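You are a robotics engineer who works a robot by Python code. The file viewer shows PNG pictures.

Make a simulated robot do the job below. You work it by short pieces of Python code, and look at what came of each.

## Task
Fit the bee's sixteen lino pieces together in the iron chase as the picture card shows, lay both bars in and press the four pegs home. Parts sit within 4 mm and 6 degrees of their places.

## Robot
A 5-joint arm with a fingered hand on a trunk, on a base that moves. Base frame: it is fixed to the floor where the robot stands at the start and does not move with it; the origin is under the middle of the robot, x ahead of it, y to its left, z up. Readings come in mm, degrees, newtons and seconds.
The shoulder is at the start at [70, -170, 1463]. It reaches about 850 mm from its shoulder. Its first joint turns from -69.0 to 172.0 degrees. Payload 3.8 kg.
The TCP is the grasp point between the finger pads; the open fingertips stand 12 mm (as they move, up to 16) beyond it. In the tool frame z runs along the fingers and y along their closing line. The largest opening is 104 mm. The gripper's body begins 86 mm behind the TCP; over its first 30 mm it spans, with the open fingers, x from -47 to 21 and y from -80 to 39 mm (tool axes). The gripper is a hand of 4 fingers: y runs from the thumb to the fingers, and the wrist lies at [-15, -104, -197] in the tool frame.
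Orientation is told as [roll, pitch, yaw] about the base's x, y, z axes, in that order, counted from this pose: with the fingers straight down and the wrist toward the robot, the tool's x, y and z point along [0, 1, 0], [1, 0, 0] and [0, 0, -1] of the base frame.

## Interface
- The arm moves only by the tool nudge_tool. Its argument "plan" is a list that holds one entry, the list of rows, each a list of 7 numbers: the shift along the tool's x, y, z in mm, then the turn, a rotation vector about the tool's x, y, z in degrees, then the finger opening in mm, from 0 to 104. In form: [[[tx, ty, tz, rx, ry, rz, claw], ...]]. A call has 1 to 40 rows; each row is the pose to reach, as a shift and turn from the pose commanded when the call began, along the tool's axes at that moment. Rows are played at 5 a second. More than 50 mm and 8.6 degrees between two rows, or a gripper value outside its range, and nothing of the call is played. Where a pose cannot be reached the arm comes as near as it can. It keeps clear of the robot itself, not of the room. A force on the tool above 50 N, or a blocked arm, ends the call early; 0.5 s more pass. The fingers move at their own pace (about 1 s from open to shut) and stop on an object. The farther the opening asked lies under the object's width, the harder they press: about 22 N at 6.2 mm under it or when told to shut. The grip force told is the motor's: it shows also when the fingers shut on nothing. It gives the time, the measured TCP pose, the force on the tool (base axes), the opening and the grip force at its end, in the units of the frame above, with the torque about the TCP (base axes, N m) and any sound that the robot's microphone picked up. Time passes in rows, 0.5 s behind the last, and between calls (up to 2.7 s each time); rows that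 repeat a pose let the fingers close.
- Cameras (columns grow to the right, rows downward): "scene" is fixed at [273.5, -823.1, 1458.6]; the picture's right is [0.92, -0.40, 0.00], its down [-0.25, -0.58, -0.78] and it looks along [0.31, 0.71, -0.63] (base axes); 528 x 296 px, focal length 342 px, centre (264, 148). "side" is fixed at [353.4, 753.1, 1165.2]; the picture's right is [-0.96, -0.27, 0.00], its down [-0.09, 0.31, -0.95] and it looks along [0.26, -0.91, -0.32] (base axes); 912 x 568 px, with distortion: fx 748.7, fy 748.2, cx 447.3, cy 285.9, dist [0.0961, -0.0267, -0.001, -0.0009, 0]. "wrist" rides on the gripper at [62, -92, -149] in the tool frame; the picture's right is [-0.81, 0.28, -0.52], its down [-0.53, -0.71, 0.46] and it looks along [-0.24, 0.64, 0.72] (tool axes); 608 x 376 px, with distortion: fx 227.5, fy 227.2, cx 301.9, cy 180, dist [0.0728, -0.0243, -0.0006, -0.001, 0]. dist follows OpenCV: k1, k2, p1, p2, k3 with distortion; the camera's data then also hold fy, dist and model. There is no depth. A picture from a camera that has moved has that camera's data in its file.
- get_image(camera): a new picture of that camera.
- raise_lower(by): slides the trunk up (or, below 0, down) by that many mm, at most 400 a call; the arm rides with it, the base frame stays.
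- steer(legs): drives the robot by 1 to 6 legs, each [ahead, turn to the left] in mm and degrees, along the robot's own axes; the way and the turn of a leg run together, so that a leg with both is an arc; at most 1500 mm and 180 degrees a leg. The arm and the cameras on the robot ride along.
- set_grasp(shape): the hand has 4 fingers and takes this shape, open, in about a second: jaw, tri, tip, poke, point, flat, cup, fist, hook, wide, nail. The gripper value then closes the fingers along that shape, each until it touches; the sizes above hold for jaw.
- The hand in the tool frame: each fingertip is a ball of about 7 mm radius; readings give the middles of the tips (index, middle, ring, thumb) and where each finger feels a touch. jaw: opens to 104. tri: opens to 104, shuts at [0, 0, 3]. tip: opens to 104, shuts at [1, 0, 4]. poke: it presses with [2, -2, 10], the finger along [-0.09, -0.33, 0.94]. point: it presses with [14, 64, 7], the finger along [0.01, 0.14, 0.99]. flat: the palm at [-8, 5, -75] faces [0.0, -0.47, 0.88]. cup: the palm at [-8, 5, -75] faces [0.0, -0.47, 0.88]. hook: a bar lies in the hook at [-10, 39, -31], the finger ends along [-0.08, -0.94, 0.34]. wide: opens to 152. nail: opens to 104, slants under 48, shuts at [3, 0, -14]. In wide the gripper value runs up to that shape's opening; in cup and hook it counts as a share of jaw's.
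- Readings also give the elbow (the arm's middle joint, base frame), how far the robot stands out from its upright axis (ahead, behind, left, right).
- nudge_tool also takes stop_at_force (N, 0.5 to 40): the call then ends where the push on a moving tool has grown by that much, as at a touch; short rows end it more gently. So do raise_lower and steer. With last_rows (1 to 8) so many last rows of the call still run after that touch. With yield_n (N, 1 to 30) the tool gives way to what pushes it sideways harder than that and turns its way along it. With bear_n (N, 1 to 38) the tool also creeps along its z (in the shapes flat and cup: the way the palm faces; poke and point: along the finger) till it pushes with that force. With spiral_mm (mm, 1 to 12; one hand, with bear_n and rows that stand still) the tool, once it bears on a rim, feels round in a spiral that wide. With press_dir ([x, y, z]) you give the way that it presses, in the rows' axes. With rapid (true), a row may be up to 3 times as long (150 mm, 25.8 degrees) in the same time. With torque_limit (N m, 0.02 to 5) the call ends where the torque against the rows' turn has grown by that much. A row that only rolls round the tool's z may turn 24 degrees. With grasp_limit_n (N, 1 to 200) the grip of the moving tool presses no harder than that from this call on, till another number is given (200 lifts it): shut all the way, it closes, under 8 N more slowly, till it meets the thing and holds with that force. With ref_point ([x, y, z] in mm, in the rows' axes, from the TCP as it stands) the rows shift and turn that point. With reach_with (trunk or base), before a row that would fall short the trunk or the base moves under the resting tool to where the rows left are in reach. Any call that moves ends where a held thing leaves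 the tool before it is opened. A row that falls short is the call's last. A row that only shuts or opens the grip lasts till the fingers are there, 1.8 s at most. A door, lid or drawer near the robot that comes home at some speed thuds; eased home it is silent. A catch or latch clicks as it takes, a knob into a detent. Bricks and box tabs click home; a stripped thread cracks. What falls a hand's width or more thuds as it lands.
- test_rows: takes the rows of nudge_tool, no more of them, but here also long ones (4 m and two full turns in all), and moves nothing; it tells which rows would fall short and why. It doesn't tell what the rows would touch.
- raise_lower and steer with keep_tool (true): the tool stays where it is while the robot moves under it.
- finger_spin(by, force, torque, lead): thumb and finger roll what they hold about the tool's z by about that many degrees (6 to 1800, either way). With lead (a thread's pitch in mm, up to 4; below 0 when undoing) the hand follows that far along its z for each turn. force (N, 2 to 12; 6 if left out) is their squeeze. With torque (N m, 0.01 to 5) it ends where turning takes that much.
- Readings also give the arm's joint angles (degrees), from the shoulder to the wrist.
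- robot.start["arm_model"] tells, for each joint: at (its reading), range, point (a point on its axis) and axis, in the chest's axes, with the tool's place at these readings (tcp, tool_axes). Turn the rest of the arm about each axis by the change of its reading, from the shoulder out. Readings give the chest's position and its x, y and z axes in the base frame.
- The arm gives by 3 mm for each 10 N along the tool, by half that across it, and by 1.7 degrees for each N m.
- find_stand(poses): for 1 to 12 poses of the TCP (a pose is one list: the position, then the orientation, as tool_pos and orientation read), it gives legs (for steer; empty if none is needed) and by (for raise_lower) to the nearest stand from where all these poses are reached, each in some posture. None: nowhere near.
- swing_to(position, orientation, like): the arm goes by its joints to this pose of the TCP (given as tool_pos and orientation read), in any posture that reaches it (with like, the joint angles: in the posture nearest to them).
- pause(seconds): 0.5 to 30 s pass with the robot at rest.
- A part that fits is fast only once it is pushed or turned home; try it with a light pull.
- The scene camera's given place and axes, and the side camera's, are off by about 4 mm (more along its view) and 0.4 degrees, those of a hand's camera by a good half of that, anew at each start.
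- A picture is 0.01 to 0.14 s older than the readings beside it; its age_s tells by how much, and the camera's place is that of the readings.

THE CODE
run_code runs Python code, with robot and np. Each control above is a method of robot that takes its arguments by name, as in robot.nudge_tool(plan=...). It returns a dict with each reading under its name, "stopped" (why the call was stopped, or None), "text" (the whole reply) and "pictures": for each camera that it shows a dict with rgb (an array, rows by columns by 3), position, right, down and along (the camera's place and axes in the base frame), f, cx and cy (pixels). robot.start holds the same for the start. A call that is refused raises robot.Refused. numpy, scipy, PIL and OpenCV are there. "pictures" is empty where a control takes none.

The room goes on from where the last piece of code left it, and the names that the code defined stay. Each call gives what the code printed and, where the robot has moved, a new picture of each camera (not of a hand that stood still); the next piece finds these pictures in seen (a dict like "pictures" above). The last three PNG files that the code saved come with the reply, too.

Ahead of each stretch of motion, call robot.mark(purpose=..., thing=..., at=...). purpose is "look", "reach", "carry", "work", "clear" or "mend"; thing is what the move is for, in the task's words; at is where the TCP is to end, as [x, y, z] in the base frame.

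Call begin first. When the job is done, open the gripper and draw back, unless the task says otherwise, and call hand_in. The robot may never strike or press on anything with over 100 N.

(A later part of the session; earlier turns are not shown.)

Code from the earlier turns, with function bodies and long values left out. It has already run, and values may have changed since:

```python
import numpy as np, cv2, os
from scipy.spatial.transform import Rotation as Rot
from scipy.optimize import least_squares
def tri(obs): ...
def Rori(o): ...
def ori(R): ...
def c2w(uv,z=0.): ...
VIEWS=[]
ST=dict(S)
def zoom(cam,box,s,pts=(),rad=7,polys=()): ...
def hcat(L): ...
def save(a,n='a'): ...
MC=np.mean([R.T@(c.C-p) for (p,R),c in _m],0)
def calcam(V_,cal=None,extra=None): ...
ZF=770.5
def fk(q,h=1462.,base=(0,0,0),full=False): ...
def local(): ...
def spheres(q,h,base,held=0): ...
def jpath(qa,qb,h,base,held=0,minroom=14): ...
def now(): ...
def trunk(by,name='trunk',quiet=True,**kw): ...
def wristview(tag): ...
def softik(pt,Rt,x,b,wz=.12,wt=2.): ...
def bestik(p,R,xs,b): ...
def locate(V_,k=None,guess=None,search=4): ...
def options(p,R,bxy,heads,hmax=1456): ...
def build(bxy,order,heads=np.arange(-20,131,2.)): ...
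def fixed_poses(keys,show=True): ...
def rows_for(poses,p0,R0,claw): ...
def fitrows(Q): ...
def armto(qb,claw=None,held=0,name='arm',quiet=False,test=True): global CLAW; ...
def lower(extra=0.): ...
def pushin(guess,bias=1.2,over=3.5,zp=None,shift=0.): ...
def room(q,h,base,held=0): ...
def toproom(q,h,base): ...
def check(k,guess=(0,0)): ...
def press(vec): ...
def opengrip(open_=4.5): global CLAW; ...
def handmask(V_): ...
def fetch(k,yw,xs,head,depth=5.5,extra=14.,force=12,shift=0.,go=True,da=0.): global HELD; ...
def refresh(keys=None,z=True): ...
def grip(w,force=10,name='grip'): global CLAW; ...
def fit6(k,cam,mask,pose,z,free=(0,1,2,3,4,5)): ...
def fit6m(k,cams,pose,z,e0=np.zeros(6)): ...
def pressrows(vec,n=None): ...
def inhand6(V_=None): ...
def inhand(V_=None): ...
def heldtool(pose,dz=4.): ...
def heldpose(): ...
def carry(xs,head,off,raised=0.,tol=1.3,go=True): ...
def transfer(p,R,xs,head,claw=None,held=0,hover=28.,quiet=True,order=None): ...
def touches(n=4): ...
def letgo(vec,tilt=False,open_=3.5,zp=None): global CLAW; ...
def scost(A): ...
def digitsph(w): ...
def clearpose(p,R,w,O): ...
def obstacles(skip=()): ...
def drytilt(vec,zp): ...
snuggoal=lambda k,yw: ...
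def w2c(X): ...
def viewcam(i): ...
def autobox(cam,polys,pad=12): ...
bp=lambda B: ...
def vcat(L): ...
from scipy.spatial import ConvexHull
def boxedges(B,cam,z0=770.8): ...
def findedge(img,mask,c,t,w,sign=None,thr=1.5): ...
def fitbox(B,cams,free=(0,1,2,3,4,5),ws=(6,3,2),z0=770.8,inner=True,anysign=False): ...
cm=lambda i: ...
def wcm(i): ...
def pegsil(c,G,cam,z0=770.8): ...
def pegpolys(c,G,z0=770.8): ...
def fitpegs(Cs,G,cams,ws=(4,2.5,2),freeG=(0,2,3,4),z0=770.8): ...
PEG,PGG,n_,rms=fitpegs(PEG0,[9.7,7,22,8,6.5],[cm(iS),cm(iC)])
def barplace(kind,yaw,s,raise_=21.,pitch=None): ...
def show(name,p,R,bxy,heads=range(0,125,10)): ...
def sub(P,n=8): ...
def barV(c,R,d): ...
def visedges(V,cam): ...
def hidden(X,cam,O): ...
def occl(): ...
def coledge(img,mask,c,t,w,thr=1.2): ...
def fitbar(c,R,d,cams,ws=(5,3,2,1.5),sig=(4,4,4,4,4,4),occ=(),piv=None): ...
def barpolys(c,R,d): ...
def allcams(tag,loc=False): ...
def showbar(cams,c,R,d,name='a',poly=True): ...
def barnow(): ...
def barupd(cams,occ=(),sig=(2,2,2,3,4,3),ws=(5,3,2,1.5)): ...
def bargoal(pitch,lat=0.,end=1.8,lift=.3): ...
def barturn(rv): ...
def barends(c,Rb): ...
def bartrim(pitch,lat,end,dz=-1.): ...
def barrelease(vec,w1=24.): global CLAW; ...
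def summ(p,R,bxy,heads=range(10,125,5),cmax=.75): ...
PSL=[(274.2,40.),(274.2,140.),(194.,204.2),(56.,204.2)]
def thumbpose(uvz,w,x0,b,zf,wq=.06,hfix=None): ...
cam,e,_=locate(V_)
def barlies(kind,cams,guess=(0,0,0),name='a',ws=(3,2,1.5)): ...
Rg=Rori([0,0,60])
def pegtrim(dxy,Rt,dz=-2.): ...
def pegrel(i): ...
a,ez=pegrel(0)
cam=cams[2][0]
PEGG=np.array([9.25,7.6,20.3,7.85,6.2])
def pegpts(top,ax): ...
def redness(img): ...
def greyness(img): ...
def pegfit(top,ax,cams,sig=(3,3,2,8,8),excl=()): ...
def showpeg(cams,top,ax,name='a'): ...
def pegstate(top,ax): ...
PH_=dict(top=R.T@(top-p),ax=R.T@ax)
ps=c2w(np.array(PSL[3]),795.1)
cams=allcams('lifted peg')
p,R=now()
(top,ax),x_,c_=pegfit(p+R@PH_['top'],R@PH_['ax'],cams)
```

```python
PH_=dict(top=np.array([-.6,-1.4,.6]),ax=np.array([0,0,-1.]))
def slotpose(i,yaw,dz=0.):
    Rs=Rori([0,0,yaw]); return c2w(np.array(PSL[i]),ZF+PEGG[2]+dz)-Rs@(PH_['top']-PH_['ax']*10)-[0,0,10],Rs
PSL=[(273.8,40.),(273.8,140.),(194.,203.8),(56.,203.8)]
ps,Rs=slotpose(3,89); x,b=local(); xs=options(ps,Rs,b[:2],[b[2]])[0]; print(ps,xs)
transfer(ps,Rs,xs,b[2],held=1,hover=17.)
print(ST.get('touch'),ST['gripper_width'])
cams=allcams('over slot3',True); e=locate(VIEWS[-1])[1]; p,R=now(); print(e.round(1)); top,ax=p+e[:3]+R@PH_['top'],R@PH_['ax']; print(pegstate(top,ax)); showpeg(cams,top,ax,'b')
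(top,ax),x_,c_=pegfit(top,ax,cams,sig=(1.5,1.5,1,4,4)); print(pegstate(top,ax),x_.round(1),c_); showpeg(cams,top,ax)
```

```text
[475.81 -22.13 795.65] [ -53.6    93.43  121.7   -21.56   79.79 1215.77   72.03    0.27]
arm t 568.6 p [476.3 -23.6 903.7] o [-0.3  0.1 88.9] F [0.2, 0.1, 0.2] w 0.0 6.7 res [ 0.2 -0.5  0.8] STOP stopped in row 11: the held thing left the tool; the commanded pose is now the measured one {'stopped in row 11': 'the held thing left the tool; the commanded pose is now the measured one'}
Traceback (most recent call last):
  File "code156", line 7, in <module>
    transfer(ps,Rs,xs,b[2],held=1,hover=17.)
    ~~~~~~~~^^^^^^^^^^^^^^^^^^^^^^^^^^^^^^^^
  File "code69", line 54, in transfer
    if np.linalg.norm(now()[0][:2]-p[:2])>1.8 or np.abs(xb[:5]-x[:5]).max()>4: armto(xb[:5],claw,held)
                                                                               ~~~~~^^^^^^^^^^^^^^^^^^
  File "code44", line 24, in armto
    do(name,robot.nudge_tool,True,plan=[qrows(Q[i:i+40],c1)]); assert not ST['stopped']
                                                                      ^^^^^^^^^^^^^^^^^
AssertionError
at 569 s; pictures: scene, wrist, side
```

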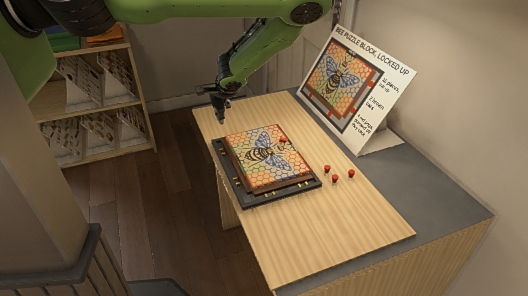

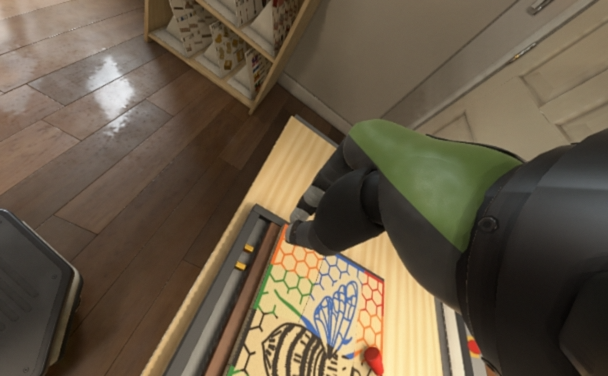

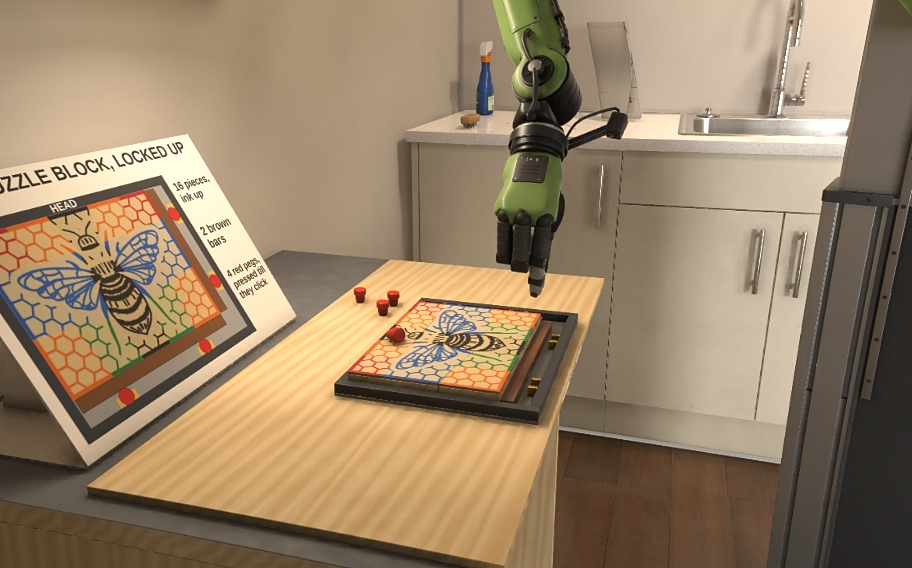

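```python
print({k_:v for k_,v in ST.items() if k_ in('text',)}['text'][-400:])
cams=allcams('fallen peg',True); refresh()
cS,cC,cW=[c[0] for c in cams]
print(tri([cS,cC],[np.array([396,334.]),np.array([283,140.])]) if False else '')
save(hcat([zoom(cS,(376,314,416,354),14),zoom(cC,(271,127,295,151),23),zoom(cW,(350,331,395,376),12)]),'a')
```

```text
urn about the tool's z of: [0.0, 0.0]
trunk travel left (down, up): [-778.0, 162.0]
robot x, y, heading: [41.9, -245.8, 72.1]
stands out: [391.0, 272.0, 309.0, 577.0]
chest position: [45.4, -245.5, 1324.9]
chest axes: [[0.3084, 0.9512, 0.0], [-0.9512, 0.3084, 0.0002], [0.0002, -0.0001, 1.0]]
stops so far: 1
stopped in row 11: the held thing left the tool; the commanded pose is now the measured one
redL [-1.1, -0.9, 0.0]; otL [-1.3, -0.8, 0.2]?; head [-1.7, -1.0, -0.2]?; otR [-2.1, -0.9, 0.0]; redR [-2.3, -0.8, 0.4]; boL [-1.2, -1.3, -0.1]; wingL [-1.7, -0.9, 0.1]; thorax [-2.1, -0.7, -0.0]; abd [-1.9, -0.6, -0.3]; wingR [-2.1, -0.5, -0.1]; boR [-1.5, -1.1, 0.1]; obL [-1.2, -0.8, 0.0]; grL [-1.4, -0.7, 0.0]; tail [-1.7, -0.9, -0.0]; grR [-2.1, -0.6, -0.0]; obR [-2.2, -1.3, 0.1]; 

at 569 s; pictures: a.png
```

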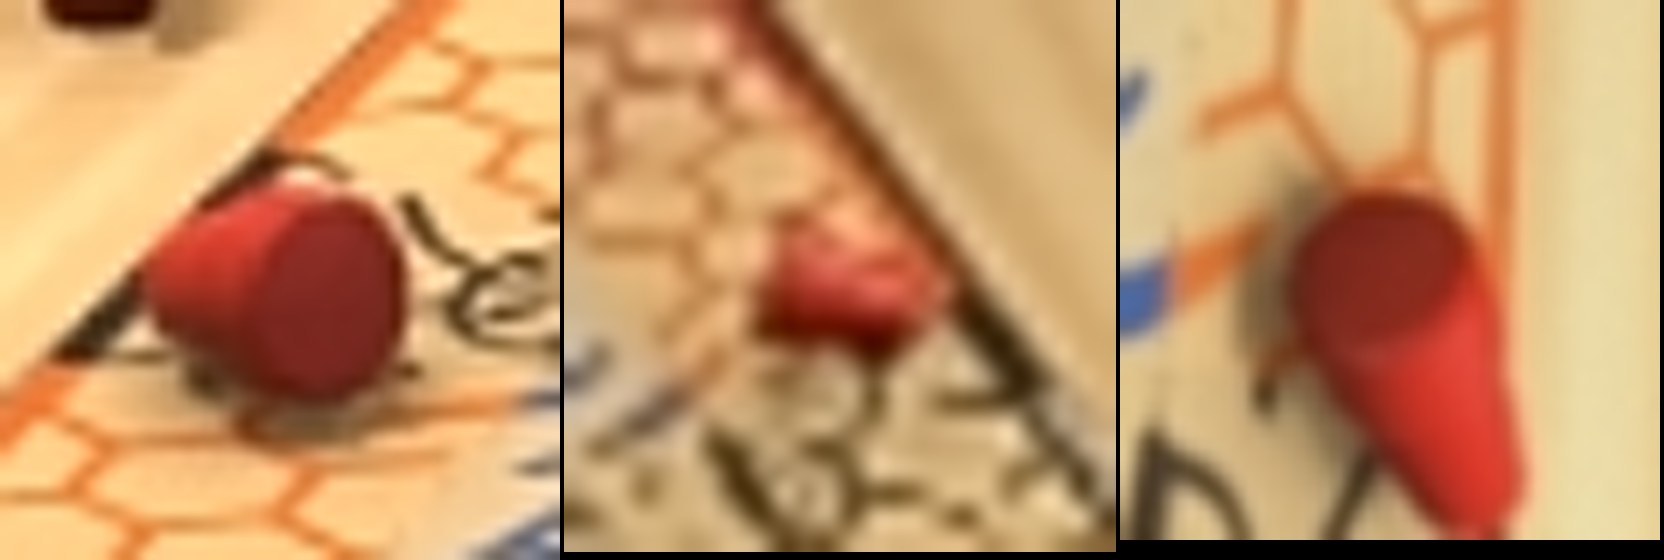

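```python
X,er=tri([(cS,np.array([399.3,334.8])),(cW,np.array([371.3,353.]))]); print(X,er)
def redness(img):
    im=img.astype(np.float32); return np.clip(((im[...,0]-im[...,1])/(im[...,0]+im[...,1]+12)-.27)/.14,0,1)
best=None
for az in(110,130,150):
    a0=np.array([np.cos(np.radians(az)),np.sin(np.radians(az)),.1]); a0/=np.linalg.norm(a0)
    def pf(top,ax):
        D=[]
        for cam,_ in cams:
            uv=cam.proj(np.vstack(sum(pegpts(top,ax),[]))); m=3; H_,W_=cam.img.shape[:2]
            x0,y0=np.maximum(uv.min(0)-m,0).astype(int); x1,y1=np.minimum(uv.max(0)+m+1,[W_,H_]).astype(int); g=np.stack(np.meshgrid(np.arange(x0,x1),np.arange(y0,y1)),-1).reshape(-1,2); D.append((cam,g,redness(cam.img[y0:y1,x0:x1]).ravel()))
        pose=lambda x:(top+x[:3],(lambda v:v/np.linalg.norm(v))(ax+x[3]/57*np.cross([0,0,1],ax)+x[4]/57*np.array([0,0,1])))
        def res(x):
            A,B=pegpts(*pose(x-100)); out=[]
            for cam,g,rd in D:
                sd=[(g@eq[:,:2].T+eq[:,2]).max(1) for eq in [ConvexHull(cam.proj(np.vstack(P))).equations for P in(A,B)]]; out.append(1/(1+np.exp(np.clip(np.minimum(*sd)/.45,-30,30)))-rd)
            return np.concatenate(out+[.1*(x-100)])
        r=least_squares(res,np.full(5,100.),diff_step=1e-3,loss='soft_l1',f_scale=.5); return pose(r.x-100),r.cost
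    (top,ax),c_=pf(X,a0); (top,ax),c_=pf(top,ax); print(top.round(1),np.degrees(np.arctan2(ax[1],ax[0])).round(1),np.degrees(np.arcsin(ax[2])).round(1),round(c_,1))
LY=(top,ax); showpeg(cams,top,ax); print(pegstate(top,ax))
```

```text
[650.78 -63.35 808.02] [array([-0.1, -0.1]), array([-0.2, -0.1])]
[651.5 -63.1 807.9] 142.5 13.8 15.3
[651.6 -63.1 807.9] 142.2 14.3 15.2
[651.5 -63.1 807.9] 142.4 14.0 15.2
('top', array([92.3, 28. , 33.2]), 'foot', array([104. ,  12.1,  28.3]))
at 569 s; pictures: a.png
```

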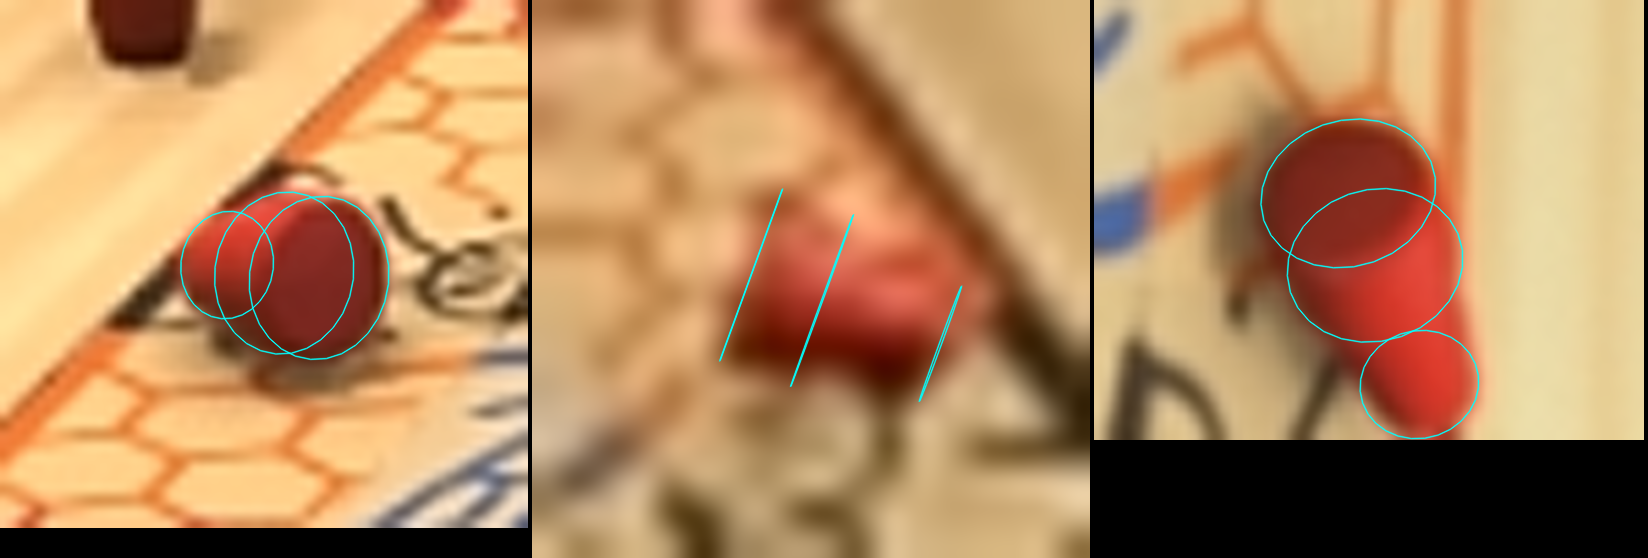

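```python
top,ax=LY; az=np.degrees(np.arctan2(ax[1],ax[0])); x,b=local(); TC=np.array([0,-.6,3.6])
def lean(yaw,al): 
    R=Rori([0,0,yaw]); return Rot.from_rotvec(np.cross([0,0,1],R[:,0])*al,degrees=True).as_matrix()@R
def lypose(al):
    R=lean(az-90,al); return top-ax*4.0+[0,0,.3]-R@TC,R
for al in(35,40,45,50,55):
    pg,Rg=lypose(al); print(al,pg.round(),'cam',(pg+Rg@MC).round(),(Rg.T@ax).round(2)); 
    for o in options(pg,Rg,b[:2],[50,60,72,80,90,100]): print('    ',o.round(1),round(room(o[:5],o[5],np.r_[b[:2],o[6]])))
    for i,yaw in((3,89),(2,89)):
        Rs=lean(yaw,al-76); ps=c2w(np.array(PSL[i]),ZF+16.3)-Rs@TC
        print('  slot',i,[(o[:7].round().tolist(),round(o[7],1)) for o in options(ps,Rs,b[:2],[60,72,90])])
```

```text
35 [653. -64. 810.] cam [490. -54. 897.] [ 0.66 -0.   -0.75]
     [ -21.5   54.2  109.3  -70.6   36.7 1242.1   72.     0.3] -1
     [ -38.2   65.2  106.8  -65.7   60.  1265.8   80.     0.5] -1
  slot 3 [([-37.0, 113.0, 106.0, 39.0, 123.0, 1028.0, 60.0], np.float64(0.4)), ([-51.0, 94.0, 96.0, 37.0, 107.0, 1162.0, 72.0], np.float64(0.2)), ([-57.0, 71.0, 78.0, 45.0, 96.0, 1262.0, 90.0], np.float64(0.2))]
  slot 2 [([-58.0, 96.0, 97.0, 42.0, 96.0, 1182.0, 60.0], np.float64(0.2))]
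40 [653. -64. 810.] cam [484. -50. 885.] [ 0.59 -0.   -0.81]
     [ -21.2   58.   115.2  -79.1   35.7 1199.9   72.     0.3] -1
     [ -38.8   68.3  111.   -73.2   59.4 1238.1   80.     0.4] -1
     [ -61.6   79.2  106.3  -68.3   89.4 1268.9   90.     0.7] -1
  slot 3 [([-39.0, 114.0, 108.0, 32.0, 118.0, 1053.0, 60.0], np.float64(0.4)), ([-52.0, 95.0, 98.0, 30.0, 104.0, 1177.0, 72.0], np.float64(0.2)), ([-57.0, 70.0, 81.0, 38.0, 92.0, 1277.0, 90.0], np.float64(0.2))]
  slot 2 [([-59.0, 96.0, 99.0, 36.0, 92.0, 1198.0, 60.0], np.float64(0.2))]
45 [653. -63. 810.] cam [479. -46. 872.] [ 0.52 -0.   -0.86]
     [ -19.8   61.2  120.1  -87.    33.5 1159.    72.     0.3] -1
     [ -38.8   70.9  114.7  -80.2   57.9 1210.8   80.     0.4] -1
     [ -58.7   77.5  108.3  -74.8   83.1 1254.3   90.     0.5] -1
  slot 3 [([-41.0, 115.0, 110.0, 25.0, 114.0, 1073.0, 60.0], np.float64(0.3)), ([-53.0, 95.0, 101.0, 24.0, 100.0, 1190.0, 72.0], np.float64(0.2)), ([-58.0, 70.0, 84.0, 32.0, 88.0, 1290.0, 90.0], np.float64(0.2))]
  slot 2 [([-60.0, 95.0, 101.0, 30.0, 88.0, 1212.0, 60.0], np.float64(0.2))]
50 [653. -63. 810.] cam [475. -43. 858.] [ 0.44 -0.   -0.9 ]
     [ -17.5   63.9  124.3  -94.4   30.2 1117.6   72.     0.4] -1
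     [ -38.5   73.3  117.9  -86.9   55.9 1183.1   80.     0.4] -1
     [ -57.1   77.3  110.4  -81.2   78.7 1236.5   90.     0.4] -1
  slot 3 [([-43.0, 115.0, 113.0, 19.0, 111.0, 1090.0, 60.0], np.float64(0.3)), ([-54.0, 95.0, 104.0, 17.0, 97.0, 1201.0, 72.0], np.float64(0.2)), ([-58.0, 69.0, 86.0, 25.0, 85.0, 1302.0, 90.0], np.float64(0.2))]
  slot 2 [([-60.0, 95.0, 104.0, 23.0, 84.0, 1224.0, 60.0], np.float64(0.2))]
55 [653. -63. 809.] cam [472. -40. 844.] [ 0.36 -0.   -0.93]
     [ -14.1   66.3  128.  -101.4   25.6 1074.2   72.     0.4] -1
     [ -37.9   75.6  120.9  -93.3   53.6 1154.7   80.     0.4] -1
     [ -56.1   77.9  112.5  -87.4   75.1 1216.5   90.     0.3] -1
  slot 3 [([-44.0, 116.0, 116.0, 11.0, 108.0, 1103.0, 60.0], np.float64(0.2)), ([-54.0, 95.0, 107.0, 10.0, 94.0, 1210.0, 72.0], np.float64(0.2)), ([-58.0, 68.0, 89.0, 18.0, 81.0, 1313.0, 90.0], np.float64(0.2))]
  slot 2 [([-60.0, 93.0, 107.0, 16.0, 80.0, 1234.0, 60.0], np.float64(0.2))]
at 569 s; pictures: none, as the robot has not moved
```

```python
AL=42; pg,Rg=lypose(AL); xs=options(pg,Rg,b[:2],[b[2]])[0]; xs=bestik(pg,Rg,xs,b); Xs,rs=spheres(xs[:5],xs[5],b); print(xs,np.c_[Xs,rs][np.argsort(Xs[:,2]-rs)[:6]].round())
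Q,info=jpath(x[:5],xs[:5],x[5],b); print(x,info,[fk(q,x[5],b)[0].round().tolist() for q in Q[::2]])
CLAW=0.
robot.mark(purpose='mend',thing='pick up the fallen red peg',at=pg.round().tolist())
transfer(pg,Rg,xs,b[2],claw=33.,hover=22.)
cams=allcams('over lying peg',True); e=locate(VIEWS[-1])[1]; print(e.round(1)); showpeg(cams,top,ax); p,R=now(); print('hand off',(p+e[:3]-pg).round(1),Rot.from_matrix(Rg.T@R).as_rotvec(degrees=True).round(1),ST['fingertips'])
```

```text
[ -20.73   59.35  117.25  -82.31   34.98 1183.47] [[679. -33. 808.  12.]
 [655. -65. 808.  12.]
 [630. -96. 808.  12.]
 [632. -28. 870.  45.]
 [482. -48. 879.  30.]
 [562. -57. 917.  50.]]
[ -53.7    93.2   121.7   -21.8    79.5  1324.74] {'room': 92, 'tilt': 42, 'length': 190, 'rows': 13} [[480.0, -23.0, 904.0], [498.0, -23.0, 906.0], [525.0, -26.0, 909.0], [564.0, -34.0, 916.0], [604.0, -48.0, 927.0], [637.0, -58.0, 941.0], [653.0, -64.0, 951.0]]
arm t 571.7 {'room': 92, 'tilt': 42, 'length': 190, 'rows': 13} 13 dq 0.1
[-0.5  1.1  0.6  0.  -0.1  0.1]
hand off [-0.4  1.5 23.2] [-0.   0.1  0. ] [[0.6, 23.2, 4.5], [-9.7, -4.4, -46.6], [-25.0, -6.3, -55.7], [-0.2, -25.6, 2.5]]
at 574 s; pictures: scene, wrist, side, a.png
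```

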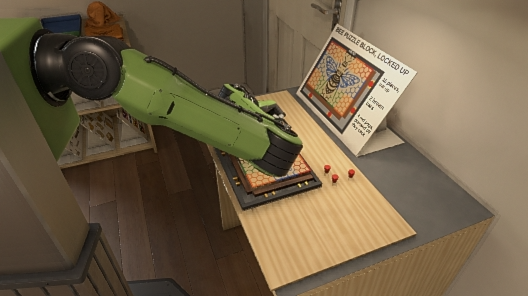

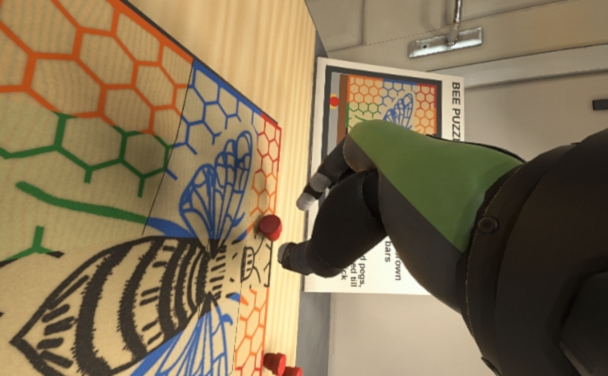

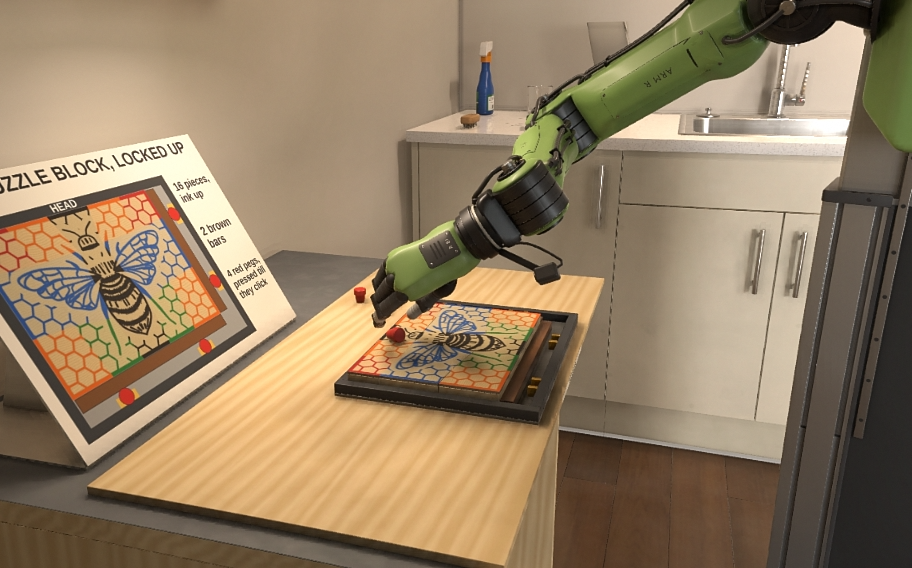

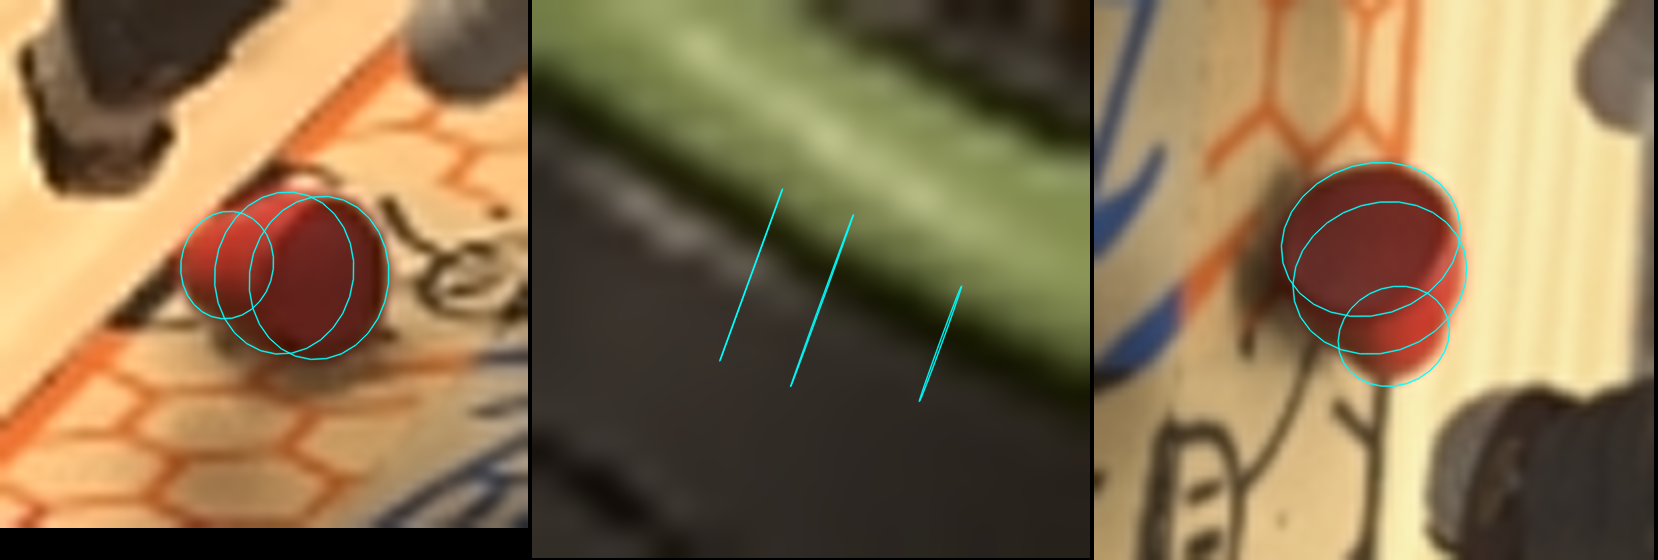

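```python
pegtrim(-1.5*ax[:2]/np.linalg.norm(ax[:2])-.3*Rg[:2,1],Rg)
V_=wristview('lying'); e=locate(V_)[1]; p,R=now(); print('hand off',(p+e[:3]-pg).round(1),Rot.from_matrix(Rg.T@R).as_rotvec(degrees=True).round(1))
trunk(pg[2]-p[2]-e[2]*.8,'onto',False,stop_at_force=2.5)
V_=wristview('lying'); e=locate(V_)[1]; p,R=now(); d=p+e[:3]+R@TC-top; hz=np.cross(Rg[:,1],ax); print('pinch point: below top',round(-d@ax,1),'sideways',round(d@Rg[:,1],1),'off the axis',round(d@hz,1),hz.round(2))
cams=allcams('round lying peg',True); showpeg([cams[0],cams[2]],top,ax)
```

```text
hand off [ 0.9 -0.2 20.6] [-0.   0.1  0. ]
onto t 576.2 p [654.4 -64.1 809.6] o [-41.8   0.1  52.5] F [0.6, 0.8, -0.3] w 31.7 0.0 res [ 0.6 -0.1  1.2]  
pinch point: below top 4.6 sideways 0.7 off the axis 0.9 [ 0.19 -0.15  0.97]
at 576 s; pictures: scene, wrist, side, a.png
```

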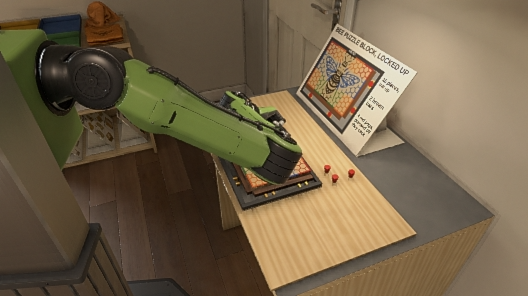

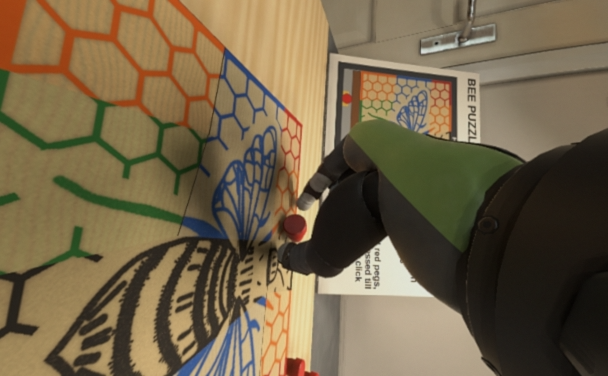

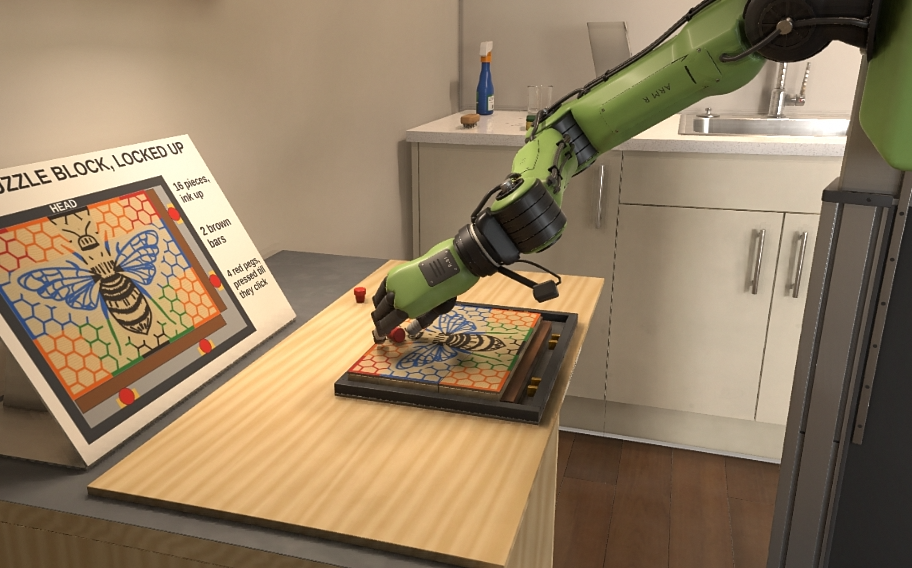

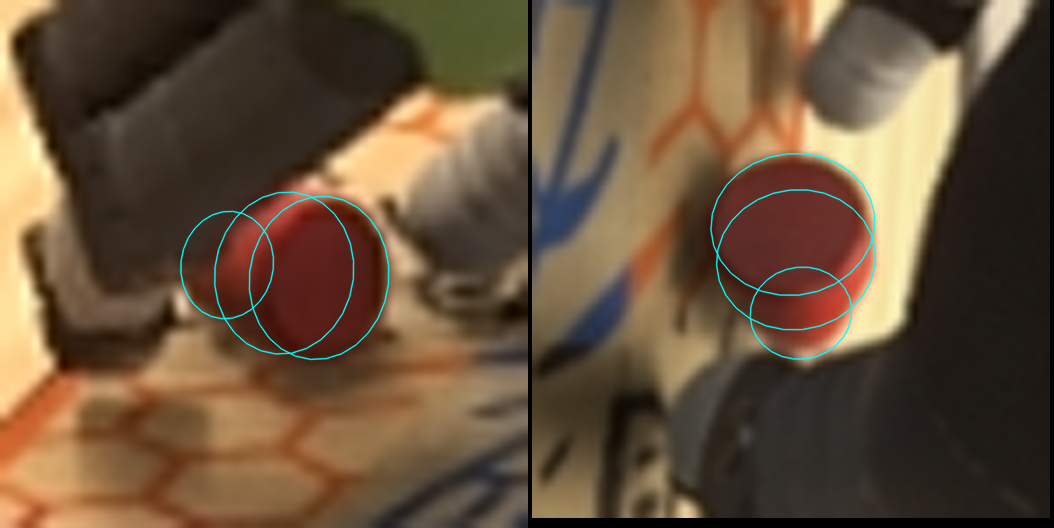

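```python
grip(18,6); print(ST.get('touch'),ST['fingertips'])
cams=allcams('pinched lying peg',True); showpeg([cams[0],cams[2]],top,ax)
```

```text
grip t 577.7 p [654.4 -64.4 809.3] o [-41.8   0.1  52.5] F [-0.8, 0.0, -0.7] w 12.6 5.9 res [0.7 0.4 1.1]  
[[0.6, 9.0, 5.0], None, None, [1.3, -10.2, 3.1]] [[-1.2, 12.8, 3.5], [-8.6, -3.0, -51.9], [-25.0, -7.0, -59.7], [-0.1, -16.1, 3.0]]
at 578 s; pictures: scene, wrist, side, a.png
```

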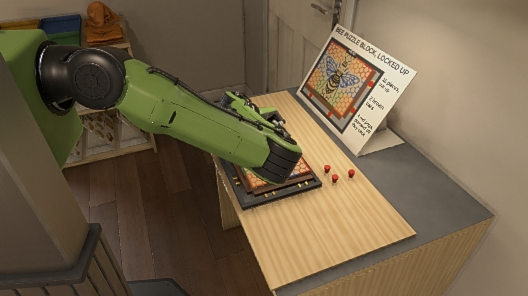

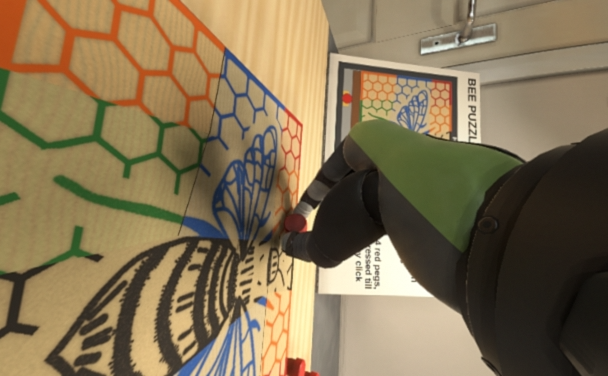

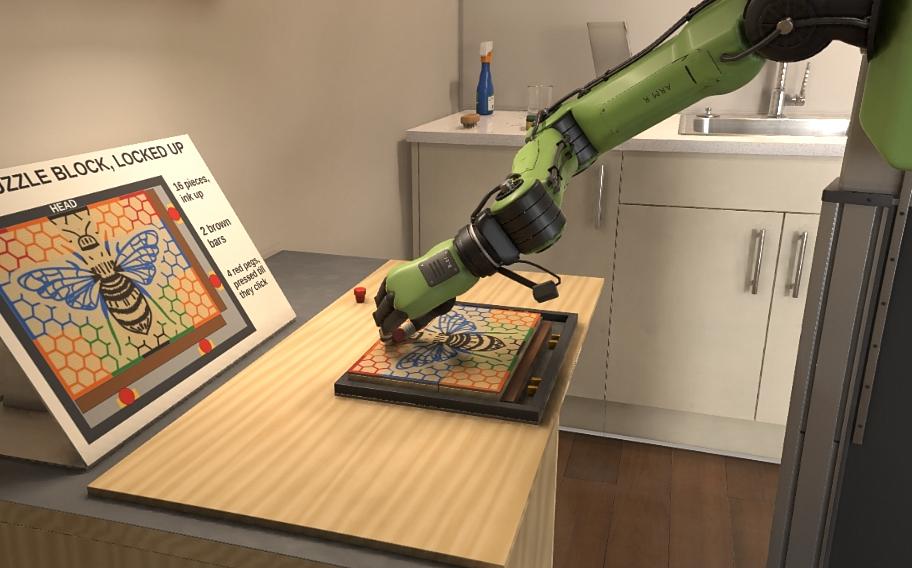

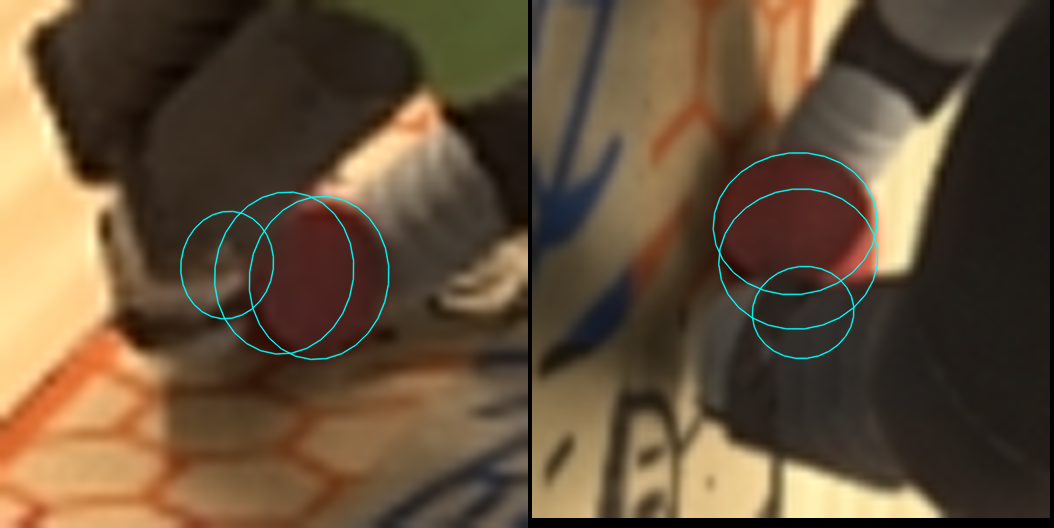

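```python
iP=len(VIEWS)-1; e=locate(VIEWS[iP])[1]; p,R=now(); PH_=dict(top=R.T@(top-p-e[:3]),ax=R.T@ax); print(PH_)
def slotpose(i,yaw,dz=0.):
    al=np.degrees(np.arctan2(PH_['ax'][0],-PH_['ax'][2])); Rs=lean(yaw,-al if abs(al)>3 else 0)
    return c2w(np.array(PSL[i]),ZF+5+dz)-Rs@(PH_['top']-PH_['ax']*(PEGG[2]-5)),Rs
ps,Rs=slotpose(3,89); x,b=local(); xs=options(ps,Rs,b[:2],[b[2]])[0]; xs=bestik(ps,Rs,xs,b); print(ps,ori(Rs),xs,x,Rs@PH_['ax'])
Xs,rs=spheres(xs[:5],xs[5],b); print(np.c_[Xs,rs][np.argsort(Xs[:,2]-rs)[:6]].round())
for dh in(30,40,50):
    Q,info=jpath(x[:5],xs[:5],x[5]+dh,b,0); print(dh,info,[round(fk(q,x[5]+dh,b)[0][2]) for q in Q])
robot.mark(purpose='mend',thing='carry the fallen peg to the near left guides, turning it upright',at=ps.round().tolist())
trunk(42,'up',False); print(ST.get('touch'),ST['fingertips'])
V_=wristview('lifted lying'); save(hcat([zoom(VIEWS[iP]['cam'],(270,195,325,255),10),zoom(V_['cam'],(270,195,325,255),10)]),'a')
```

```text
{'top': array([ 3.19, -1.21,  0.01]), 'ax': array([ 0.56,  0.  , -0.83])}
[479.05 -22.36 793.26] [34.18  0.   89.  ] [ -52.45   94.67   99.29   28.03  102.46 1180.92] [ -21.1    59.3   116.7   -81.5    35.3  1186.71] [0. 0. 1.]
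[[ 477.  -62.  791.   12.]
 [ 477.  -22.  791.   12.]
 [ 478.   18.  791.   12.]
 [ 529.   -8.  844.   45.]
 [ 564.  -74.  892.   50.]
 [ 600. -129.  948.   60.]]
30 {'room': 12, 'tilt': 42, 'length': 271, 'rows': 17} [841, 843, 846, 848, 849, 850, 848, 846, 842, 838, 834, 830, 827, 825, 826, 828, 829]
40 {'room': 13, 'tilt': 42, 'length': 245, 'rows': 17} [850, 853, 854, 855, 854, 852, 849, 844, 840, 835, 831, 829, 828, 829, 832, 836, 839]
50 {'room': 13, 'tilt': 42, 'length': 228, 'rows': 16} [860, 860, 858, 856, 852, 848, 843, 838, 834, 831, 829, 830, 833, 839, 845, 849]
up t 578.8 p [654.2 -63.6 852.5] o [-41.9  -0.   52.4] F [0.4, 0.3, 0.2] w 12.5 6.0 res [-0.2  0.3 -1.7]  
[[-0.3, 8.6, 4.4], None, None, [1.2, -10.5, 3.3]] [[-1.2, 12.8, 3.5], [-8.1, -2.1, -59.3], [-25.4, -5.1, -65.7], [-0.1, -16.1, 3.0]]
at 579 s; pictures: scene, wrist, side, a.png
```

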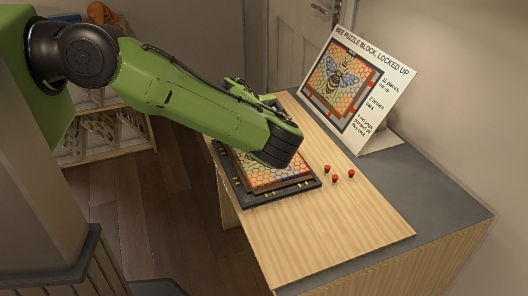

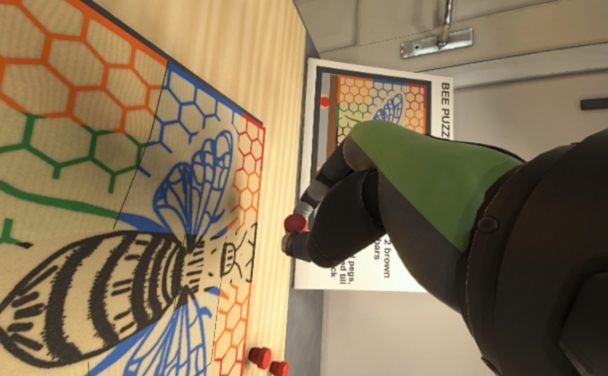

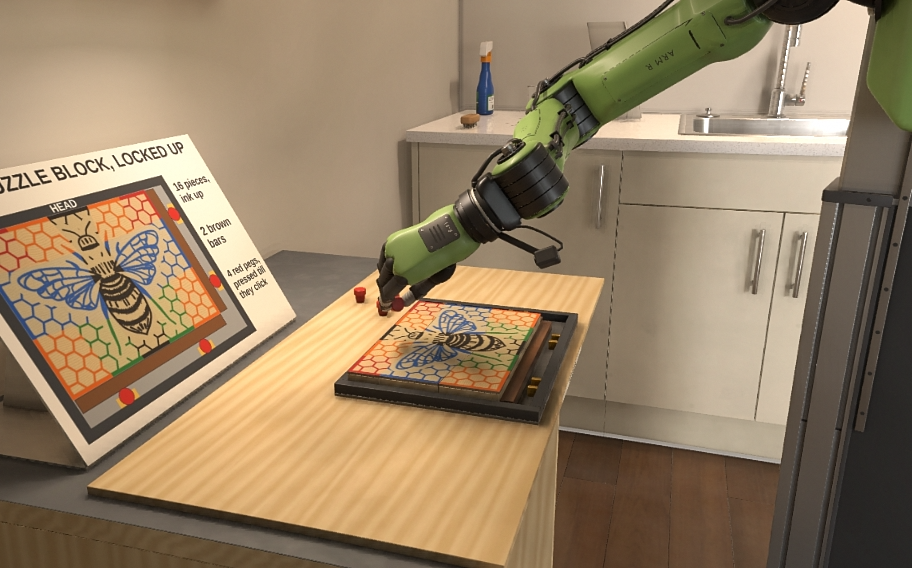

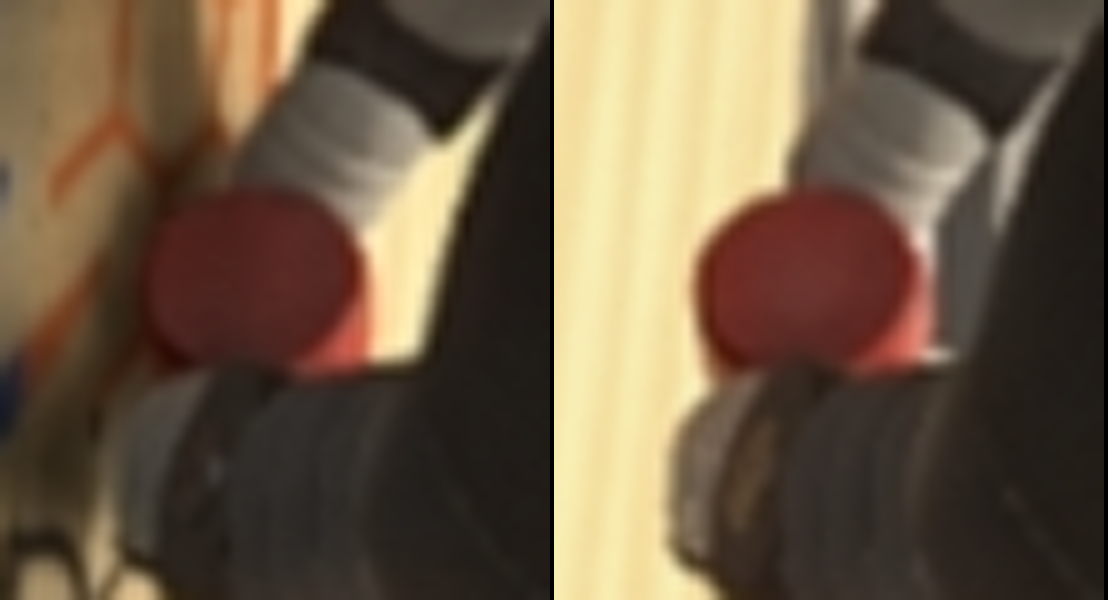

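```python
x,b=local(); xs=bestik(ps,Rs,xs,b); armto(xs[:5],None,0)
print(ST.get('touch'),ST['fingertips'],ST['gripper_width'])
trunk(ps[2]+16-now()[0][2],'down',False)
cams=allcams('over slot3',True); e=locate(VIEWS[-1])[1]; p,R=now(); print(e.round(1)); top,ax=p+e[:3]+R@PH_['top'],R@PH_['ax']; print(pegstate(top,ax)); showpeg(cams,top,ax,'b')
(top2,ax2),x_,c_=pegfit(top,ax,cams,sig=(1.5,1.5,1,4,4)); print(pegstate(top2,ax2),x_.round(1),c_); showpeg(cams,top2,ax2)
```

```text
arm t 582.5 {'room': 13, 'tilt': 42, 'length': 244, 'rows': 17} 17 dq 0.2
[[0.9, 8.2, 3.6], None, None, [1.0, -10.0, 3.5]] [[1.2, 13.4, 4.2], [-8.1, -2.1, -59.3], [-25.5, -4.3, -65.8], [-0.1, -16.1, 3.0]] 13.1
down t 583.6 p [478.5 -23.8 809.6] o [34.1  0.1 88.9] F [0.0, 0.7, 0.3] w 13.1 6.2 res [-0.6 -0.8  1. ]  
[ 0.7  0.9  0.2  0.  -0.  -0. ]
('top', array([ 56.5, 203.6,  36.9]), 'foot', array([ 56.5, 203.6,  16.6]))
('top', array([ 56.8, 204. ,  36.3]), 'foot', array([ 56.5, 203.4,  16. ])) [-0.4 -0.3 -0.6  0.9 -1.7] 19.87133922577567
at 584 s; pictures: scene, wrist, side, b.png, a.png
```

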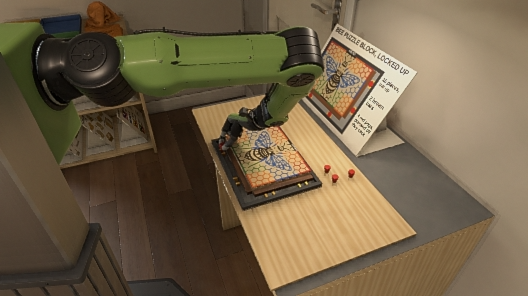

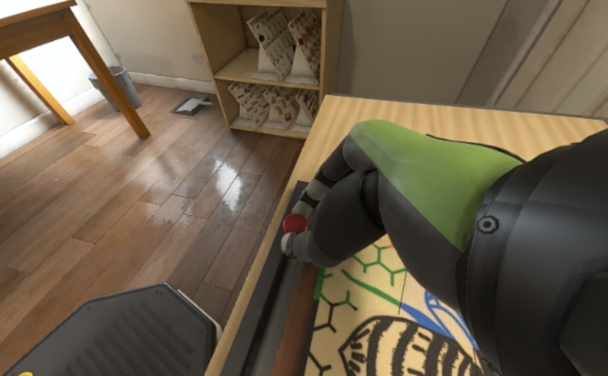

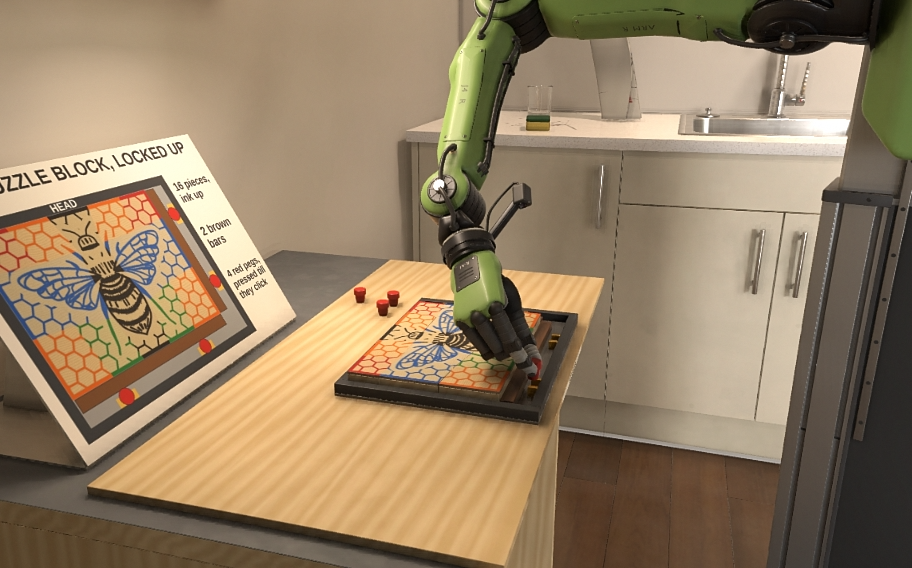

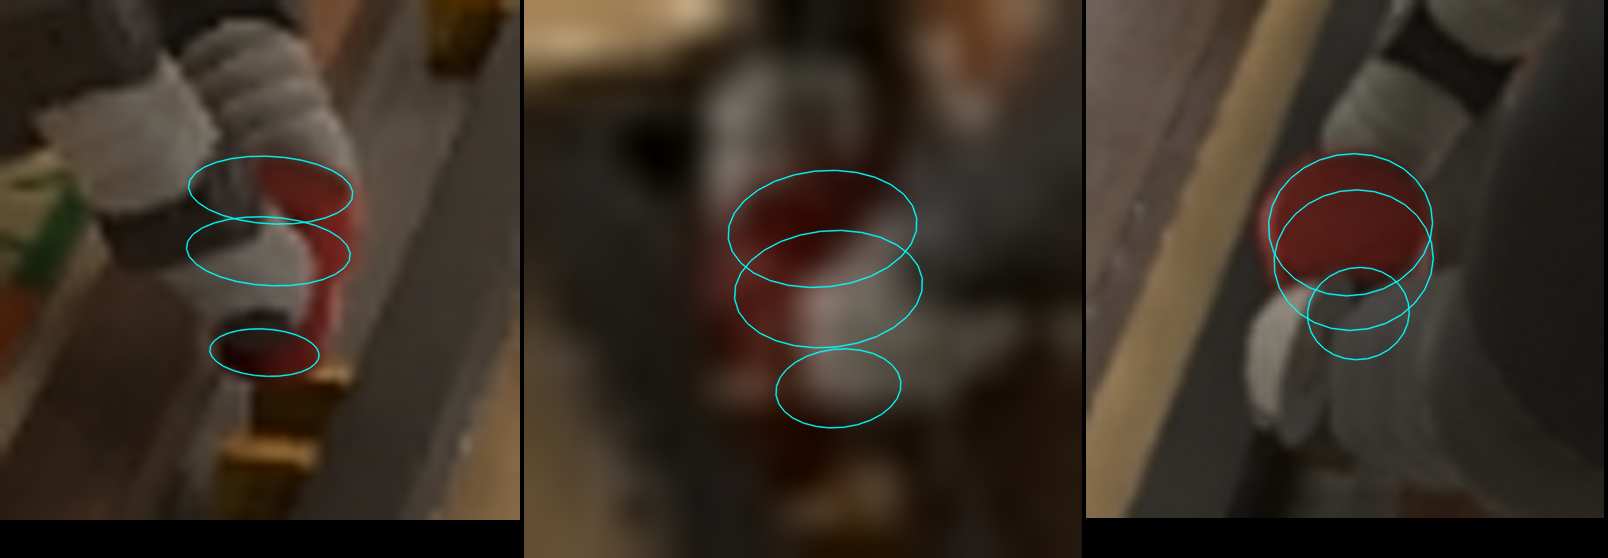

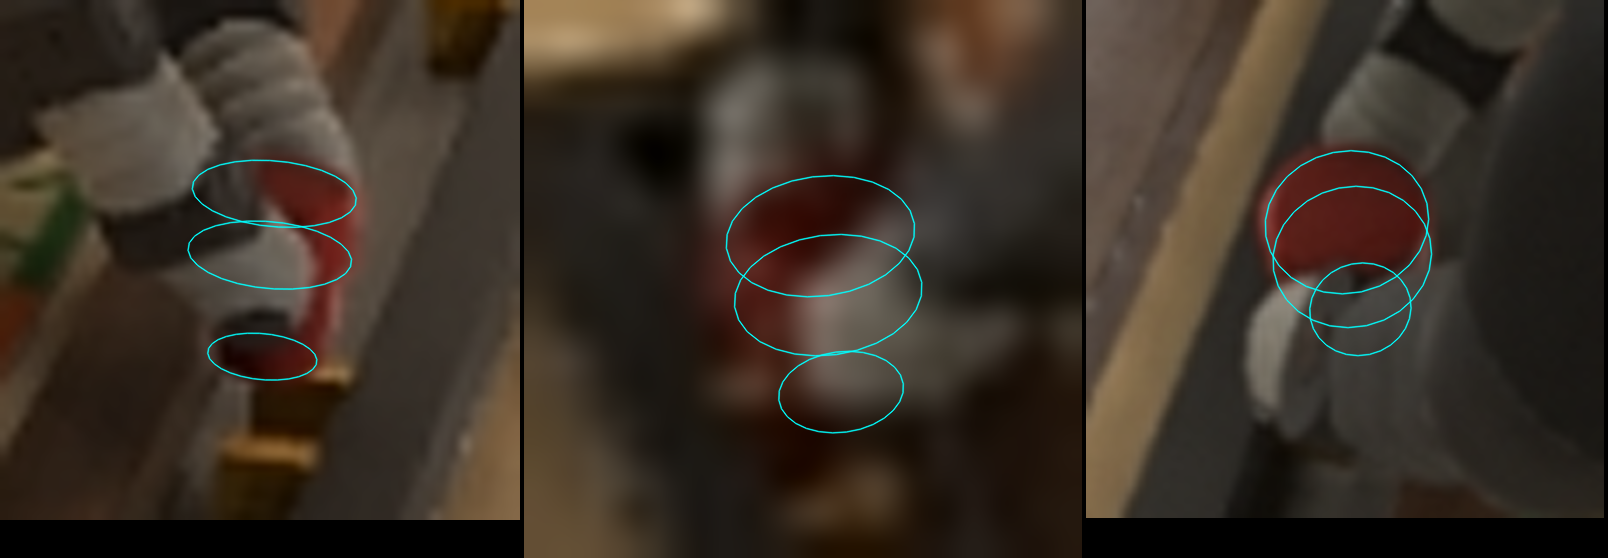

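```python
robot.mark(purpose='work',thing='set the peg between the near left guides',at=ps.round().tolist())
z0=now()[0][2]; r=trunk(-15.,'insert',False,stop_at_force=4); print(ST.get('touch'),ST['fingertips'],z0-now()[0][2])
cams=allcams('in slot3',True); e=locate(VIEWS[-1])[1]; p,R=now(); print(e.round(1)); top,ax=p+e[:3]+R@PH_['top'],R@PH_['ax']; print(pegstate(top,ax))
(top2,ax2),x_,c_=pegfit(top,ax,cams,sig=(1.5,1.5,2,4,4)); print(pegstate(top2,ax2),x_.round(1),c_); showpeg(cams,top2,ax2)
```

```text
insert t 585.1 p [479.4 -23.2 798.9] o [34.1  0.  88.9] F [1.2, 0.4, -0.9] w 14.9 6.3 res [ 0.3  0.1 -0.7] STOP the force on the tool changed by as much as was asked; the commanded pose is now the measured one 
[[1.7, 8.3, 3.6], None, None, [1.2, -9.8, 3.4]] [[1.2, 13.4, 4.2], [-8.1, -2.1, -59.3], [-25.5, -4.3, -65.8], [1.1, -15.7, 3.0]] 10.749237025670368
[ 0.6  0.7  0.2  0.  -0.  -0. ]
('top', array([ 56.1, 202.8,  26.1]), 'foot', array([ 56.2, 202.8,   5.8]))
('top', array([ 58.1, 202.3,  28.2]), 'foot', array([ 58.4, 203.7,   8. ])) [ 0.5 -2.   2.1 -0.6  4. ] 18.21845648862707
at 585 s; pictures: scene, wrist, side, a.png
```

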